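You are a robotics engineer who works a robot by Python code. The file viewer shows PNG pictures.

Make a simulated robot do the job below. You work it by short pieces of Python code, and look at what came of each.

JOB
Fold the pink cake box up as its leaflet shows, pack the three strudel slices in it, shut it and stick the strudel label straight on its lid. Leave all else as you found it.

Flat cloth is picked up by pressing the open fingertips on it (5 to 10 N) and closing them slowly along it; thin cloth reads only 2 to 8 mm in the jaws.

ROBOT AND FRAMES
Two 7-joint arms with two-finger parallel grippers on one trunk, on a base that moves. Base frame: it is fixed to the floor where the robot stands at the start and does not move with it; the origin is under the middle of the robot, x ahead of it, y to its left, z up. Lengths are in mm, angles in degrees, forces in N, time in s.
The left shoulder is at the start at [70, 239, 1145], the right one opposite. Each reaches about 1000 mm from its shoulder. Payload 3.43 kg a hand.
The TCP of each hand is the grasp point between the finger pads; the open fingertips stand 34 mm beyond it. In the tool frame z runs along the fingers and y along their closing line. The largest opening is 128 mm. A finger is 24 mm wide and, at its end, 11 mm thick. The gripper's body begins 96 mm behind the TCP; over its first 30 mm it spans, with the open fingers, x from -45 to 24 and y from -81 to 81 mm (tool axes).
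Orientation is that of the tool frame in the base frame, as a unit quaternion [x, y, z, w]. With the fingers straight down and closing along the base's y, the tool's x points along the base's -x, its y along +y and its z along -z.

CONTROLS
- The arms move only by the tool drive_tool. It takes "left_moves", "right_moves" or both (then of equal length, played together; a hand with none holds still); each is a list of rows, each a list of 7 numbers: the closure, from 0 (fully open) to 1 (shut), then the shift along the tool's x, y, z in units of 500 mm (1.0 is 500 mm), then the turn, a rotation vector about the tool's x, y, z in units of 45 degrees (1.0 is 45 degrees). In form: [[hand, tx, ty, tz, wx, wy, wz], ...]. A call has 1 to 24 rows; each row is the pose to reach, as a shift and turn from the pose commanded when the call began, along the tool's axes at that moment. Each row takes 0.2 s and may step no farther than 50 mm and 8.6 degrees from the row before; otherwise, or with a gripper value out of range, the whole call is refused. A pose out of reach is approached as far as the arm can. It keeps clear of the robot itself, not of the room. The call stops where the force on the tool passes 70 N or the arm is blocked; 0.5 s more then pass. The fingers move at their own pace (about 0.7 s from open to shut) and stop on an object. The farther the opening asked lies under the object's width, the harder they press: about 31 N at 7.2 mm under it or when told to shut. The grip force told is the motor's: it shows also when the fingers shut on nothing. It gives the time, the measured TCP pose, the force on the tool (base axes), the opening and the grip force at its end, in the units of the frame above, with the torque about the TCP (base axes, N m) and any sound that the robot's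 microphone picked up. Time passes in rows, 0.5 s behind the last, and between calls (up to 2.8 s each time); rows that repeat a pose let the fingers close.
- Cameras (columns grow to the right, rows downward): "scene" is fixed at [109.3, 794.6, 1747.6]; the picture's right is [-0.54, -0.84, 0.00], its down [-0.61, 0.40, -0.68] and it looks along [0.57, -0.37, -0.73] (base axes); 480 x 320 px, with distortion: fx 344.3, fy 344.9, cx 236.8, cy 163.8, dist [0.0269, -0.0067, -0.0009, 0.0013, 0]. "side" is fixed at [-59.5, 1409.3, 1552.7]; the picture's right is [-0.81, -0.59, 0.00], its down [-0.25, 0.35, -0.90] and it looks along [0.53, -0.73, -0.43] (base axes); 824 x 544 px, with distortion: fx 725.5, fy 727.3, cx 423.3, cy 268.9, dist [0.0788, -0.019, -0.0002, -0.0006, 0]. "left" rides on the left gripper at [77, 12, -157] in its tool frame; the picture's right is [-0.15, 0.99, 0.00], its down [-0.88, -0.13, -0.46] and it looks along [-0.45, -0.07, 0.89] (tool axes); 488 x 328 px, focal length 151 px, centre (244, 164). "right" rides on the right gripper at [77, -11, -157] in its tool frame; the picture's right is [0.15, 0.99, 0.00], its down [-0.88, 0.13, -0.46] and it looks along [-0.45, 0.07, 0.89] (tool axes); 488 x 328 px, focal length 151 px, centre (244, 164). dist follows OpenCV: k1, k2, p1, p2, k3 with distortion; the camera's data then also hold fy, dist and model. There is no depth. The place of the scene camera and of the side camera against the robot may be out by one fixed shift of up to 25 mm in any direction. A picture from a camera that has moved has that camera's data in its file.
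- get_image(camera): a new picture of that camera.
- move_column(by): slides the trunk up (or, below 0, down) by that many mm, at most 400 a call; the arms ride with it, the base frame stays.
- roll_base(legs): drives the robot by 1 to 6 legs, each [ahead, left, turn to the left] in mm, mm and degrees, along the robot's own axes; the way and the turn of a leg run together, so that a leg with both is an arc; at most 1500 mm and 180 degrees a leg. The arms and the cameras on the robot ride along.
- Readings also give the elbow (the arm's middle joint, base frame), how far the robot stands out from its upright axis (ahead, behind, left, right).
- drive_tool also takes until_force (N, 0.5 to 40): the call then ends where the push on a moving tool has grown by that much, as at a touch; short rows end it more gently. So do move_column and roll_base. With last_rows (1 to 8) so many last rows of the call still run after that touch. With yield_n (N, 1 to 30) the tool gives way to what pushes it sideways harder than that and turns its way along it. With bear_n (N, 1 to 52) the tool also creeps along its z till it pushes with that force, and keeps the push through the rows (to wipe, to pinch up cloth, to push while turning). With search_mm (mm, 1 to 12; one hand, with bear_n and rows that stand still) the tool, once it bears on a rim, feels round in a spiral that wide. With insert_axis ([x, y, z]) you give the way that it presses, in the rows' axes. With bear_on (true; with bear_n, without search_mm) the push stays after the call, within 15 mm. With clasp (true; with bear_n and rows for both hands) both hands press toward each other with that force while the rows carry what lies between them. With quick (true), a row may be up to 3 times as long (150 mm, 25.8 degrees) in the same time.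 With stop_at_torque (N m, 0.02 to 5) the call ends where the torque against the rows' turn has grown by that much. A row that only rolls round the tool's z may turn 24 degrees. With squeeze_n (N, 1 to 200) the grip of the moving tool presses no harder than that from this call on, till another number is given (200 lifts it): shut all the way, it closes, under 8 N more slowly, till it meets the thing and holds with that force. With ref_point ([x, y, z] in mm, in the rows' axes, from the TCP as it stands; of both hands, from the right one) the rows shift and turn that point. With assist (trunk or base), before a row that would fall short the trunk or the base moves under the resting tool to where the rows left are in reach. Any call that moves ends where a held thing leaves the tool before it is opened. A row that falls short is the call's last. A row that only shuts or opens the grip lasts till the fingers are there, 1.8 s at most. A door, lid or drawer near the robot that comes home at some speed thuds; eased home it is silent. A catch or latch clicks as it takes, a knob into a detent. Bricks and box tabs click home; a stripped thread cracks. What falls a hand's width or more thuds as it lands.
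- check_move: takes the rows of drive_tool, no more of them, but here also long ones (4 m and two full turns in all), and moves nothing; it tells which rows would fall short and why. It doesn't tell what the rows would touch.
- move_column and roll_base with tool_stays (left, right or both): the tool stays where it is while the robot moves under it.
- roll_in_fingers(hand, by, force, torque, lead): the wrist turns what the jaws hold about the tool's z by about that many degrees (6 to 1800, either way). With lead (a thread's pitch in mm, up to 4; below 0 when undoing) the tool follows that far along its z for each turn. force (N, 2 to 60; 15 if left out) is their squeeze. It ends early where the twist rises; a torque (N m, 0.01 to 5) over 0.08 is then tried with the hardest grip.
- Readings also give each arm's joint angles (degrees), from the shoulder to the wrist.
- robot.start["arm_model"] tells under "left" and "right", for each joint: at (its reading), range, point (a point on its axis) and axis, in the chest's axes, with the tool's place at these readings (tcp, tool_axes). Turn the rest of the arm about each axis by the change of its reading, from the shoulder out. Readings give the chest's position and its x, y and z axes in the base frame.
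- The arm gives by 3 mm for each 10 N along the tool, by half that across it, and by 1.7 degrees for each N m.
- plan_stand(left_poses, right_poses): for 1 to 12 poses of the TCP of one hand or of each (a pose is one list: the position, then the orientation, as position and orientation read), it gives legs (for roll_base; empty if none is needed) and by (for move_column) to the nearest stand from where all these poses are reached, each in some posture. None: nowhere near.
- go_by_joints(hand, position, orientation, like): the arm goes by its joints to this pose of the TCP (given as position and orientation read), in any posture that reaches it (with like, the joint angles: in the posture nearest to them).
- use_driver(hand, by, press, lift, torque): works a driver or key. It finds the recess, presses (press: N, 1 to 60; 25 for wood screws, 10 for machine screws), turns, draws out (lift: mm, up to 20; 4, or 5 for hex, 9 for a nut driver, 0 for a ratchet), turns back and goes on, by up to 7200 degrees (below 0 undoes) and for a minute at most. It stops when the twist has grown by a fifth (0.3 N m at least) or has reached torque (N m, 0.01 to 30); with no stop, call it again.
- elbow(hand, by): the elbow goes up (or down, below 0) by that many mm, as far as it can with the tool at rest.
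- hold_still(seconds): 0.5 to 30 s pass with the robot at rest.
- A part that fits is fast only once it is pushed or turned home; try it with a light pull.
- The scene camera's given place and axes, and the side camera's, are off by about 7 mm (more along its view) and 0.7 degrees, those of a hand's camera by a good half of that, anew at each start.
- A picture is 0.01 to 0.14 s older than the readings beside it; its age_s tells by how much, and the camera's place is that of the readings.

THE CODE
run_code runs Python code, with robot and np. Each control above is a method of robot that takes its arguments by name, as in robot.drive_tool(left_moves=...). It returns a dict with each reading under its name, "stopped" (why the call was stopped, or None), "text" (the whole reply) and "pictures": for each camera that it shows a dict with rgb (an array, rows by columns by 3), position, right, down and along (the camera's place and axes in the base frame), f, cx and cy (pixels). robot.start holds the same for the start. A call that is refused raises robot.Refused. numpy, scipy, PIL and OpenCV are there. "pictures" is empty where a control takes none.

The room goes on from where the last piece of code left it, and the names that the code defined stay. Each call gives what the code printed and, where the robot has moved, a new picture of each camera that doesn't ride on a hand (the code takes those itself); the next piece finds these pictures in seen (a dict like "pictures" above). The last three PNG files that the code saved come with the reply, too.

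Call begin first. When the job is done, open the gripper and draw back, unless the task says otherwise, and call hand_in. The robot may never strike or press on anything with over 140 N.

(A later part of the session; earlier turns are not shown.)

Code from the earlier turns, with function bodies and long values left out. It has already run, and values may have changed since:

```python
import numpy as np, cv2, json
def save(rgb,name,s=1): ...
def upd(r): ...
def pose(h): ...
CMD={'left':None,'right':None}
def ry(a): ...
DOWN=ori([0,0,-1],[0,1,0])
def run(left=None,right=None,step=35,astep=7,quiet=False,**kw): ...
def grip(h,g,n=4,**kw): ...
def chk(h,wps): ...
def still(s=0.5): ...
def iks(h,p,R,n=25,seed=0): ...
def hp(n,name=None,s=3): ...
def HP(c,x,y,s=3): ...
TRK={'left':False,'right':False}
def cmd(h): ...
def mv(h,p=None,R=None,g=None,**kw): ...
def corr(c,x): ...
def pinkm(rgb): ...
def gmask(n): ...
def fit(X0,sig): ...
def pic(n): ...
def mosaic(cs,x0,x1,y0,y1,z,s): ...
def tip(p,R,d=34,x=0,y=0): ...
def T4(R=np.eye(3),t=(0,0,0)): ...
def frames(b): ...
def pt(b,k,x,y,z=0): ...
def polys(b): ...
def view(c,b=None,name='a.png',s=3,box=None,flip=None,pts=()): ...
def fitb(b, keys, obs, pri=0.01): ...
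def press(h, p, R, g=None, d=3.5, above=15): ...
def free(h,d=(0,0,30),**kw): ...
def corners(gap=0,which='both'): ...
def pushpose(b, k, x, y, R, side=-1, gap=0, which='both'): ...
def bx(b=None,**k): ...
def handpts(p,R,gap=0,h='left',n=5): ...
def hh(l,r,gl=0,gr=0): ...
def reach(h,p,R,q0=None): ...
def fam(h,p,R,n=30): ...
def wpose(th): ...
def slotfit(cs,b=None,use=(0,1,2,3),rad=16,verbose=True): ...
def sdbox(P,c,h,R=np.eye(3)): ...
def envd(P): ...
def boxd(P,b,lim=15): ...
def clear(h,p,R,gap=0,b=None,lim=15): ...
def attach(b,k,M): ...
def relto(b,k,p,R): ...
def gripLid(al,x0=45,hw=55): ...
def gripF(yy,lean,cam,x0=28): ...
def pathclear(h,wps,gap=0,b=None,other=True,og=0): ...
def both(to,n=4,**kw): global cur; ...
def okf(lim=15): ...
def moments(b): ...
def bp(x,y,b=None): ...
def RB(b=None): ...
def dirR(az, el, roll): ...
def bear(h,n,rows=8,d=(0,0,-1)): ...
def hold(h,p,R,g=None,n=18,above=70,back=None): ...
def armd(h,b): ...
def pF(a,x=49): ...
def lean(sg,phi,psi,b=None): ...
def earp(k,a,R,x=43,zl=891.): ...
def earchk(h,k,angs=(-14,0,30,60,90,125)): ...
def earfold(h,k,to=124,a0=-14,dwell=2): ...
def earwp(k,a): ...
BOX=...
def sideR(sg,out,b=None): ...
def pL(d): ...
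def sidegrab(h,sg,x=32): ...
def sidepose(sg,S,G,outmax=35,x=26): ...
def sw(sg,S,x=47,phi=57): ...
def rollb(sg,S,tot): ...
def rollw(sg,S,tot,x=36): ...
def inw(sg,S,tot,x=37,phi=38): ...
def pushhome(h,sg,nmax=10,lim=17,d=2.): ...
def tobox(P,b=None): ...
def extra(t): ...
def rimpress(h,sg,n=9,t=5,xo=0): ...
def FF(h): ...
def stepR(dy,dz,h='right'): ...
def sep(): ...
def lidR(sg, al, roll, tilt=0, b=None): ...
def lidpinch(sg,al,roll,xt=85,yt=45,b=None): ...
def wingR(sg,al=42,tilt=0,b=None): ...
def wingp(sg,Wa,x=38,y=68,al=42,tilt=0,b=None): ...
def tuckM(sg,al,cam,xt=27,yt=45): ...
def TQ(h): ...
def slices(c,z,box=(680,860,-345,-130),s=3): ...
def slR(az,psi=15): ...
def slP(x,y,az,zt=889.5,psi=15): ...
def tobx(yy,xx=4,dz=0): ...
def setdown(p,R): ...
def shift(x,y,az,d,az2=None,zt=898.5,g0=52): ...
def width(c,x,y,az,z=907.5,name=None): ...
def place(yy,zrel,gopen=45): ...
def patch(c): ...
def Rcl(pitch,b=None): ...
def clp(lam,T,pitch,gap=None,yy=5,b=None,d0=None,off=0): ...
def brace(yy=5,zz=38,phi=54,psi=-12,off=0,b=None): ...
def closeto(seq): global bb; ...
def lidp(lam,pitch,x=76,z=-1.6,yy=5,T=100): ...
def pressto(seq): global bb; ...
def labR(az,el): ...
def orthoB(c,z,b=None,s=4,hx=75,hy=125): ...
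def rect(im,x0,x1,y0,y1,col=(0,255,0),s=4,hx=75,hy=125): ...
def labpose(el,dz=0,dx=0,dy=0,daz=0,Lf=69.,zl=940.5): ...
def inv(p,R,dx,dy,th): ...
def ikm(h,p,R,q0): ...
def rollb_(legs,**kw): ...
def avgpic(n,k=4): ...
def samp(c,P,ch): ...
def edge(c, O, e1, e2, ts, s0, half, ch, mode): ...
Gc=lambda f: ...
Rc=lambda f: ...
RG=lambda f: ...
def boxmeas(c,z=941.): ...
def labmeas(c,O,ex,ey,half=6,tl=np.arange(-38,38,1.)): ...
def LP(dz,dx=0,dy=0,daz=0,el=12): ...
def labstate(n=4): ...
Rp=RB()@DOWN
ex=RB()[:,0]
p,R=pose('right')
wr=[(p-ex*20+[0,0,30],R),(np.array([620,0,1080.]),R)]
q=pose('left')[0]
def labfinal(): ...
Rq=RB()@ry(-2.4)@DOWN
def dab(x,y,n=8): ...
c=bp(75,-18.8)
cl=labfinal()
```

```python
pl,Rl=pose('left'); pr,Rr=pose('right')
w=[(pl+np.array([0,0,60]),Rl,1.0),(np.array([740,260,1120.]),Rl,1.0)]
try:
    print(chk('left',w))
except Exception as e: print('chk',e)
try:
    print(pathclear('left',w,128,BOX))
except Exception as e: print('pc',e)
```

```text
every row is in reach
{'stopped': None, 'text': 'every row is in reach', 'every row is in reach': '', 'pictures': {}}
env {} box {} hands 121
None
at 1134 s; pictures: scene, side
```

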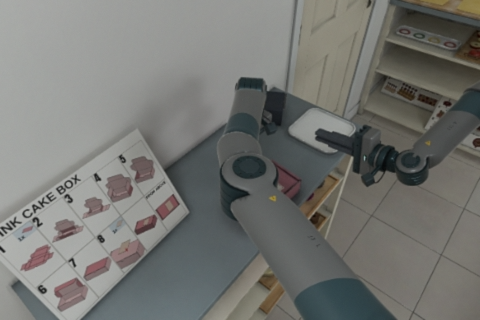

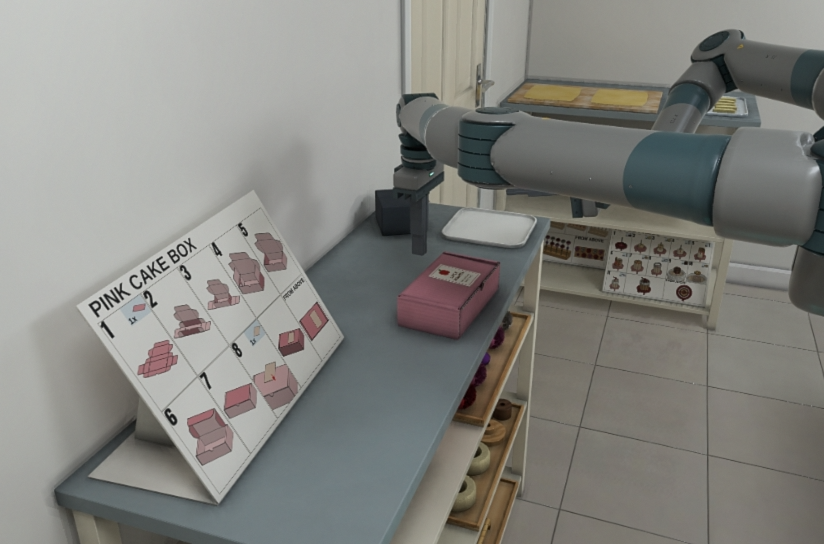

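```python
r=run(left=[(pl+np.array([0,0,60]),Rl,1.0),(np.array([740,260,1120.]),Rl,1.0)])
r=grip('left',0.0,5)
r=grip('right',0.0,5)
for h in ['left','right']: print(h,pose(h)[0])
from PIL import Image
for h in ['left','right']:
    p=robot.get_image(camera=h)['pictures'][h]
    Image.fromarray(np.asarray(p['rgb']).astype('uint8')).resize((976,656),Image.LANCZOS).save(h+'_end.png')
```

```text
left [ 739.6  261.5 1120.7]
right [ 620.9    1.3 1082.7]
at 1140 s; pictures: scene, side, left_end.png, right_end.png
```

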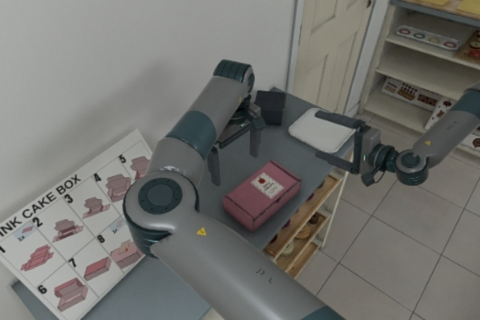

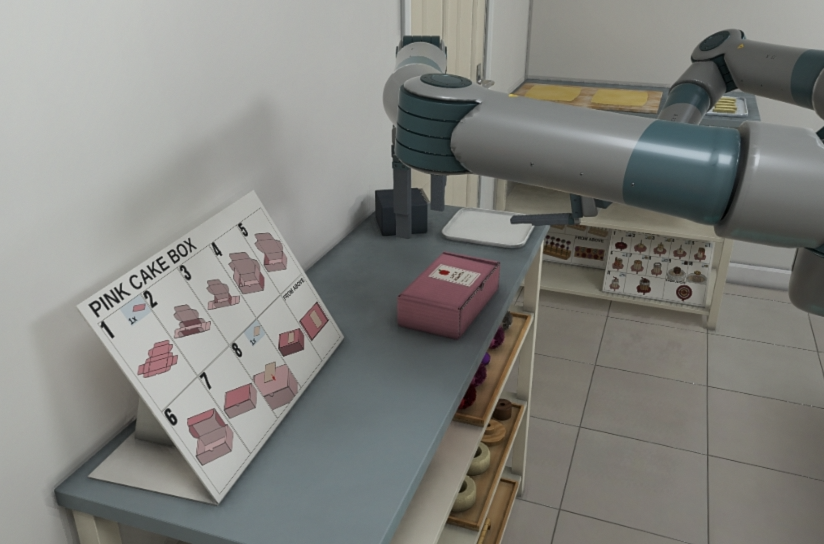

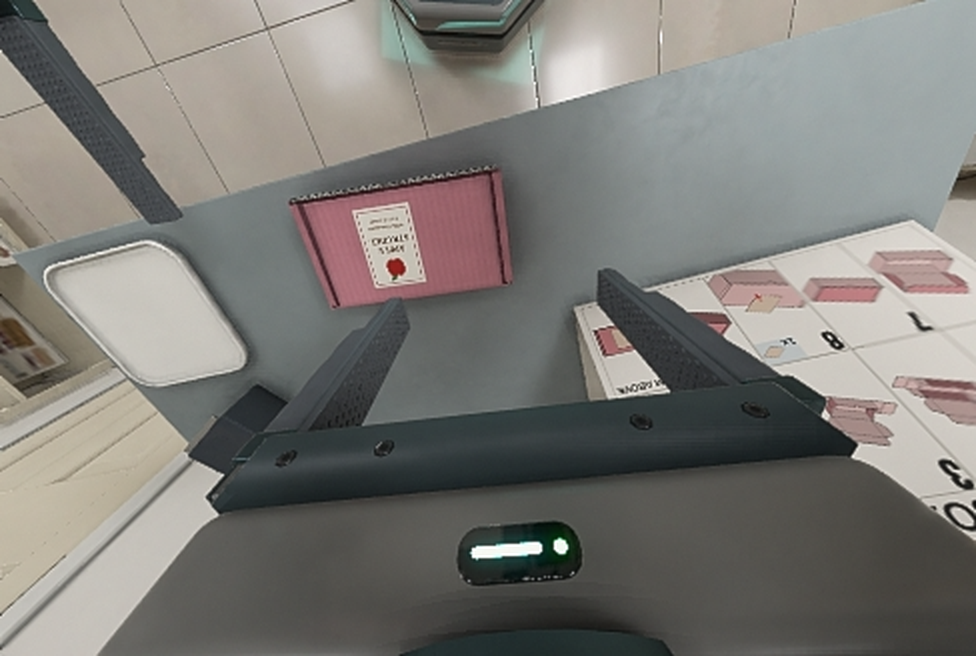

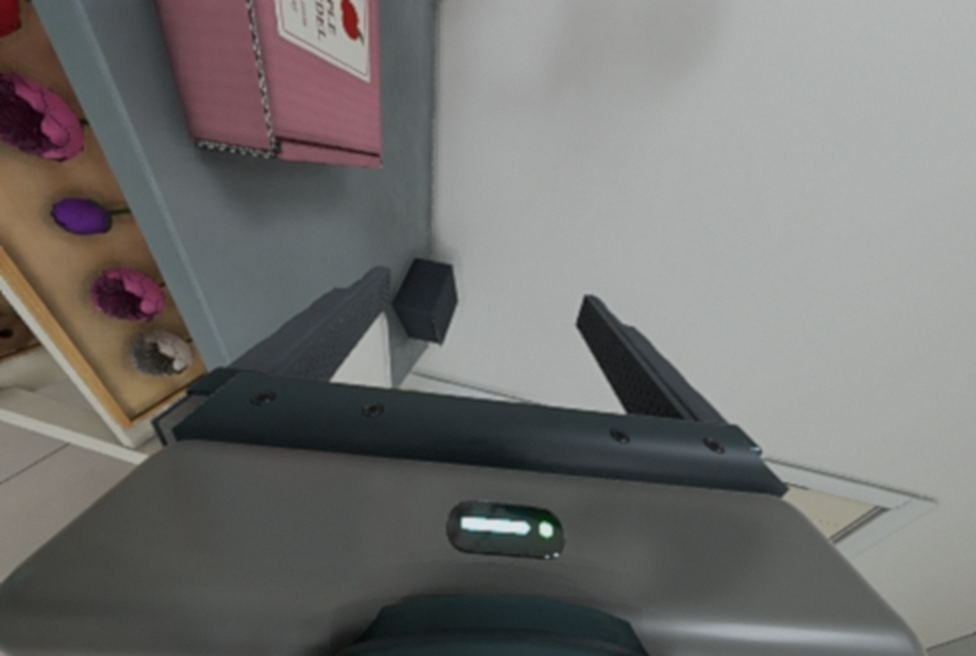

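```python
pl,Rl=pose('left'); pr,Rr=pose('right')
wl=[(np.array([600,380,1150.]),Rl,0.0)]
wr=[(np.array([560,-80,1130.]),Rr,0.0)]
chk('left',wl); pathclear('left',wl,128,BOX)
chk('right',wr); pathclear('right',wr,128,BOX)
r=robot.hold_still(seconds=0.5)
print(r['text'])
```

```text
every row is in reach
env {} box {} hands 193
every row is in reach
env {} box {} hands 201
time: 1140.5
left_position: [632.5, 464.1, 1120.7]
left_orientation: [-0.104, 0.995, 0.001, -0.001]
left_ft_force: [0.4, -0.5, -0.7]
left_mean force: [-0.1, 0.19, 0.16]
left_ft_torque: [0.03, -0.05, 0.0]
left_finger_gap: 127.7
left_grasp_force: 0.0
left_joint angles: [95.9, 20.5, -91.4, 77.5, -84.8, 91.9, -112.8]
left_elbow: [408.0, 720.2, 1342.6]
right_position: [594.0, 180.7, 1082.7]
right_orientation: [0.489, 0.604, 0.492, 0.393]
right_ft_force: [0.7, 0.8, 0.0]
right_mean force: [0.2, 0.31, 0.22]
right_ft_torque: [0.01, 0.0, 0.01]
right_finger_gap: 128.0
right_grasp_force: 0.1
right_joint angles: [91.7, 45.4, -125.9, 131.2, -17.0, -76.4, -155.2]
right_elbow: [346.3, -167.8, 1294.2]
trunk travel left (down, up): [-784.0, 156.0]
robot x, y, heading: [-60.1, 344.3, 1.9]
stands out: [751.0, 299.0, 432.0, 610.0]
chest position: [-53.4, 346.4, 1302.7]
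chest axes: [[0.9995, 0.0326, -0.0045], [-0.0326, 0.9995, 0.0007], [0.0046, -0.0005, 1.0]]
at 1141 s; pictures: scene, side
```

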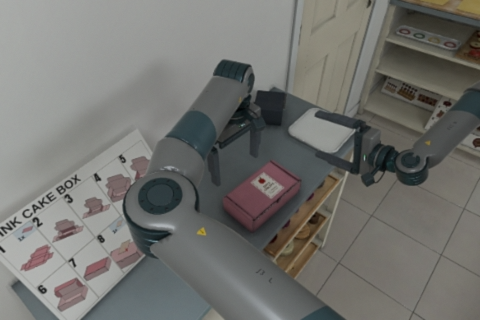

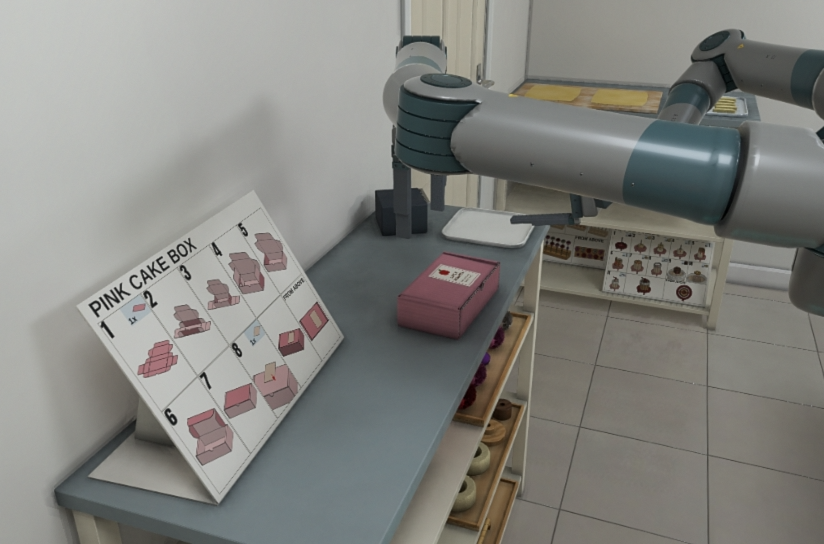

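```python
run(left=wl)
run(right=wr)
robot.hold_still(seconds=10)
for h in ['left','right']: print(h,pose(h)[0])
for c in ['scene','side']:
    a=np.asarray(robot.start['pictures'][c]['rgb']).astype('uint8')
    b=np.asarray(robot.get_image(camera=c)['pictures'][c]['rgb']).astype('uint8')
    im=Image.fromarray(np.hstack([a,b]))
    if c=='scene': im=im.resize((1920,640),Image.LANCZOS)
    im.save('cmp_'+c+'.png')
    if c=='side':
        Image.fromarray(b[170:360,340:570]).resize((1150,950),Image.LANCZOS).save('zoom_end.png')
```

```text
left [ 600.9  380.9 1149.3]
right [ 559.2  -79.9 1130.4]
at 1154 s; pictures: scene, side, cmp_scene.png, cmp_side.png, zoom_end.png
```

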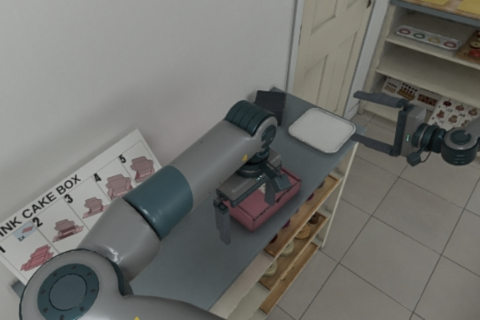

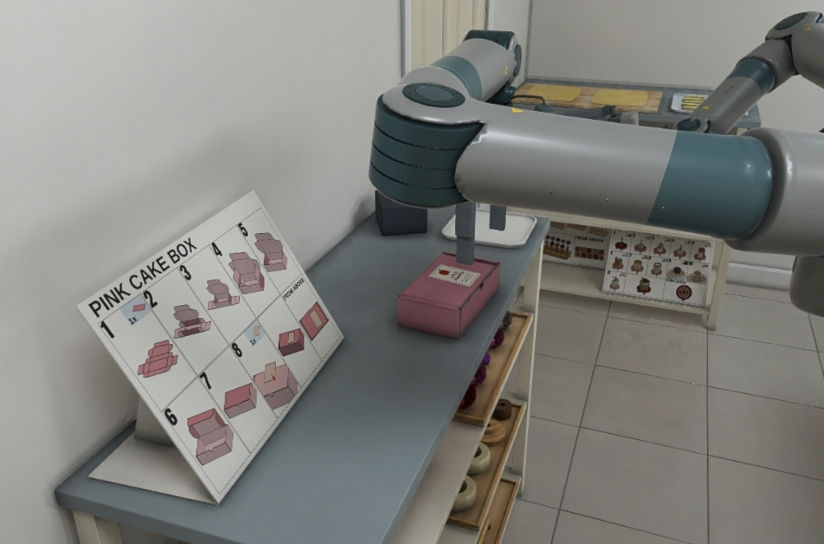

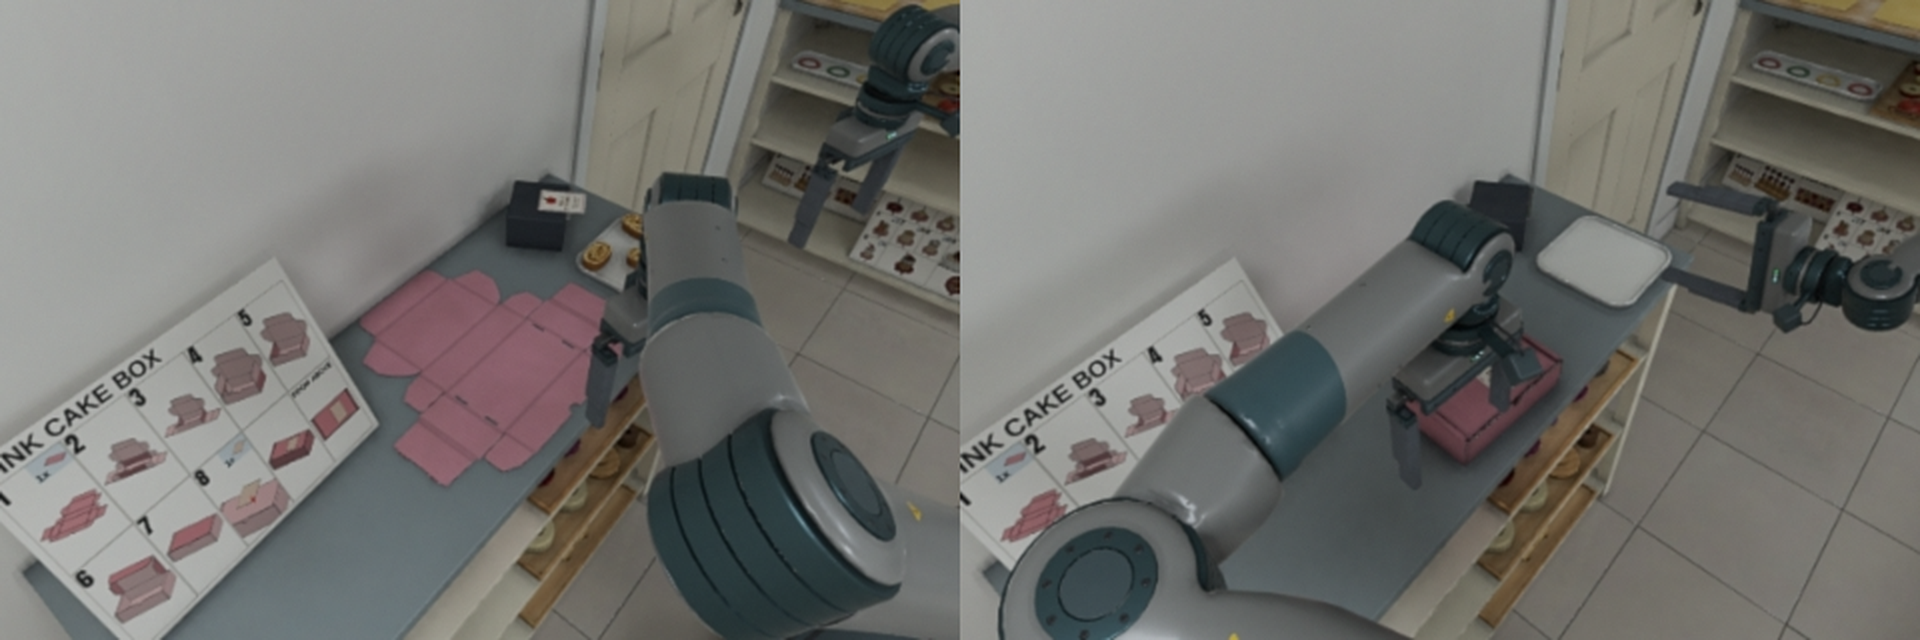

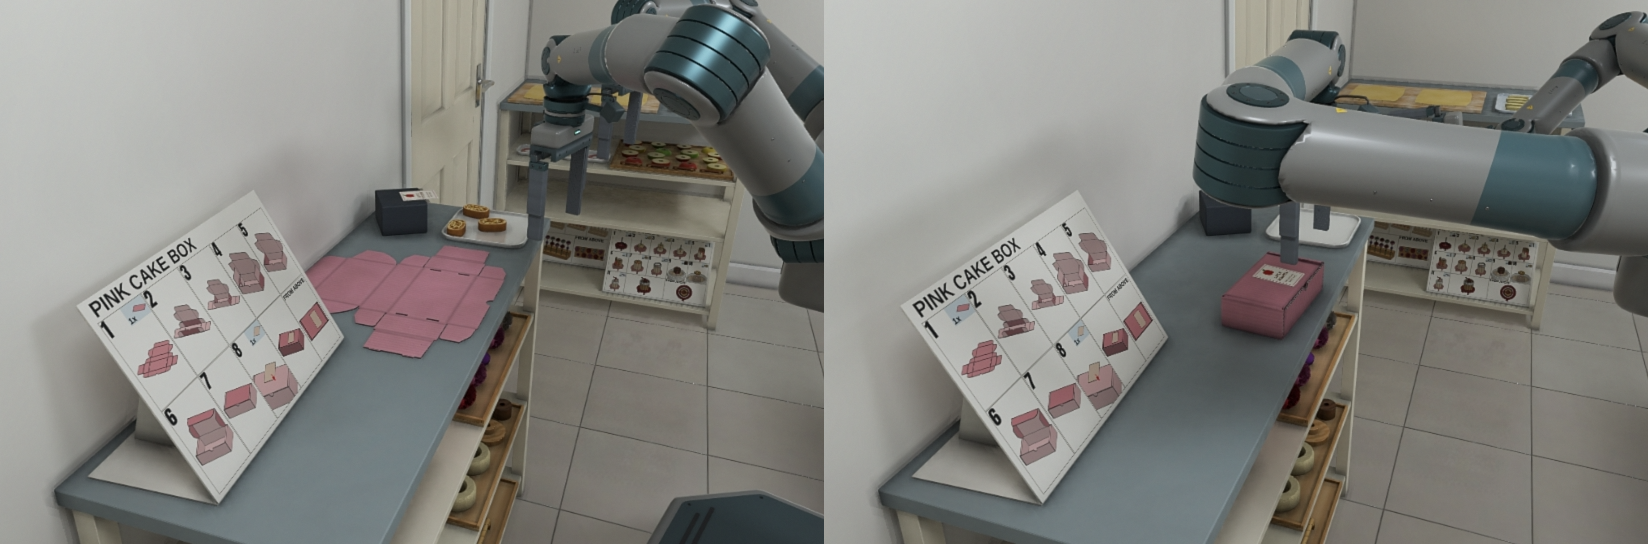

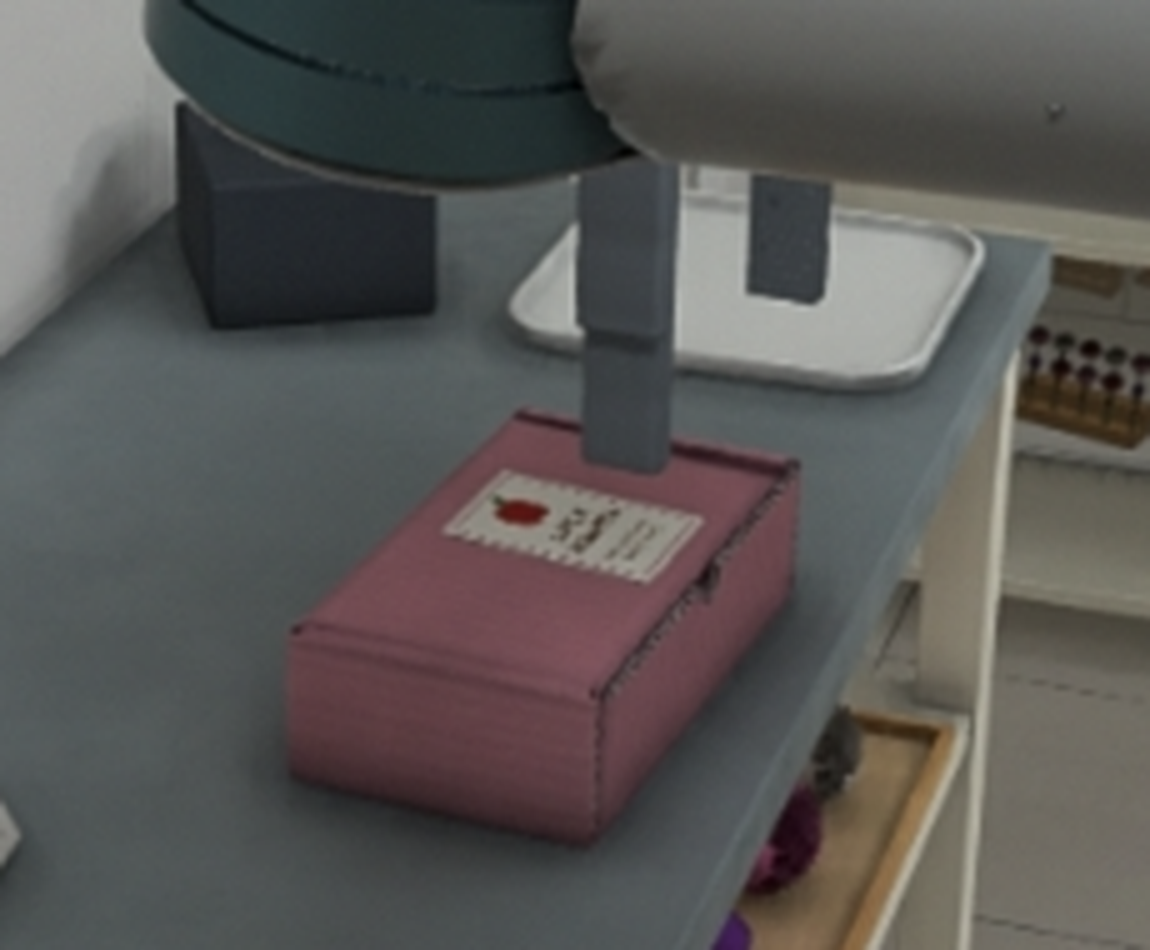

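Request:
hand_in()

```text
Handed in.
```

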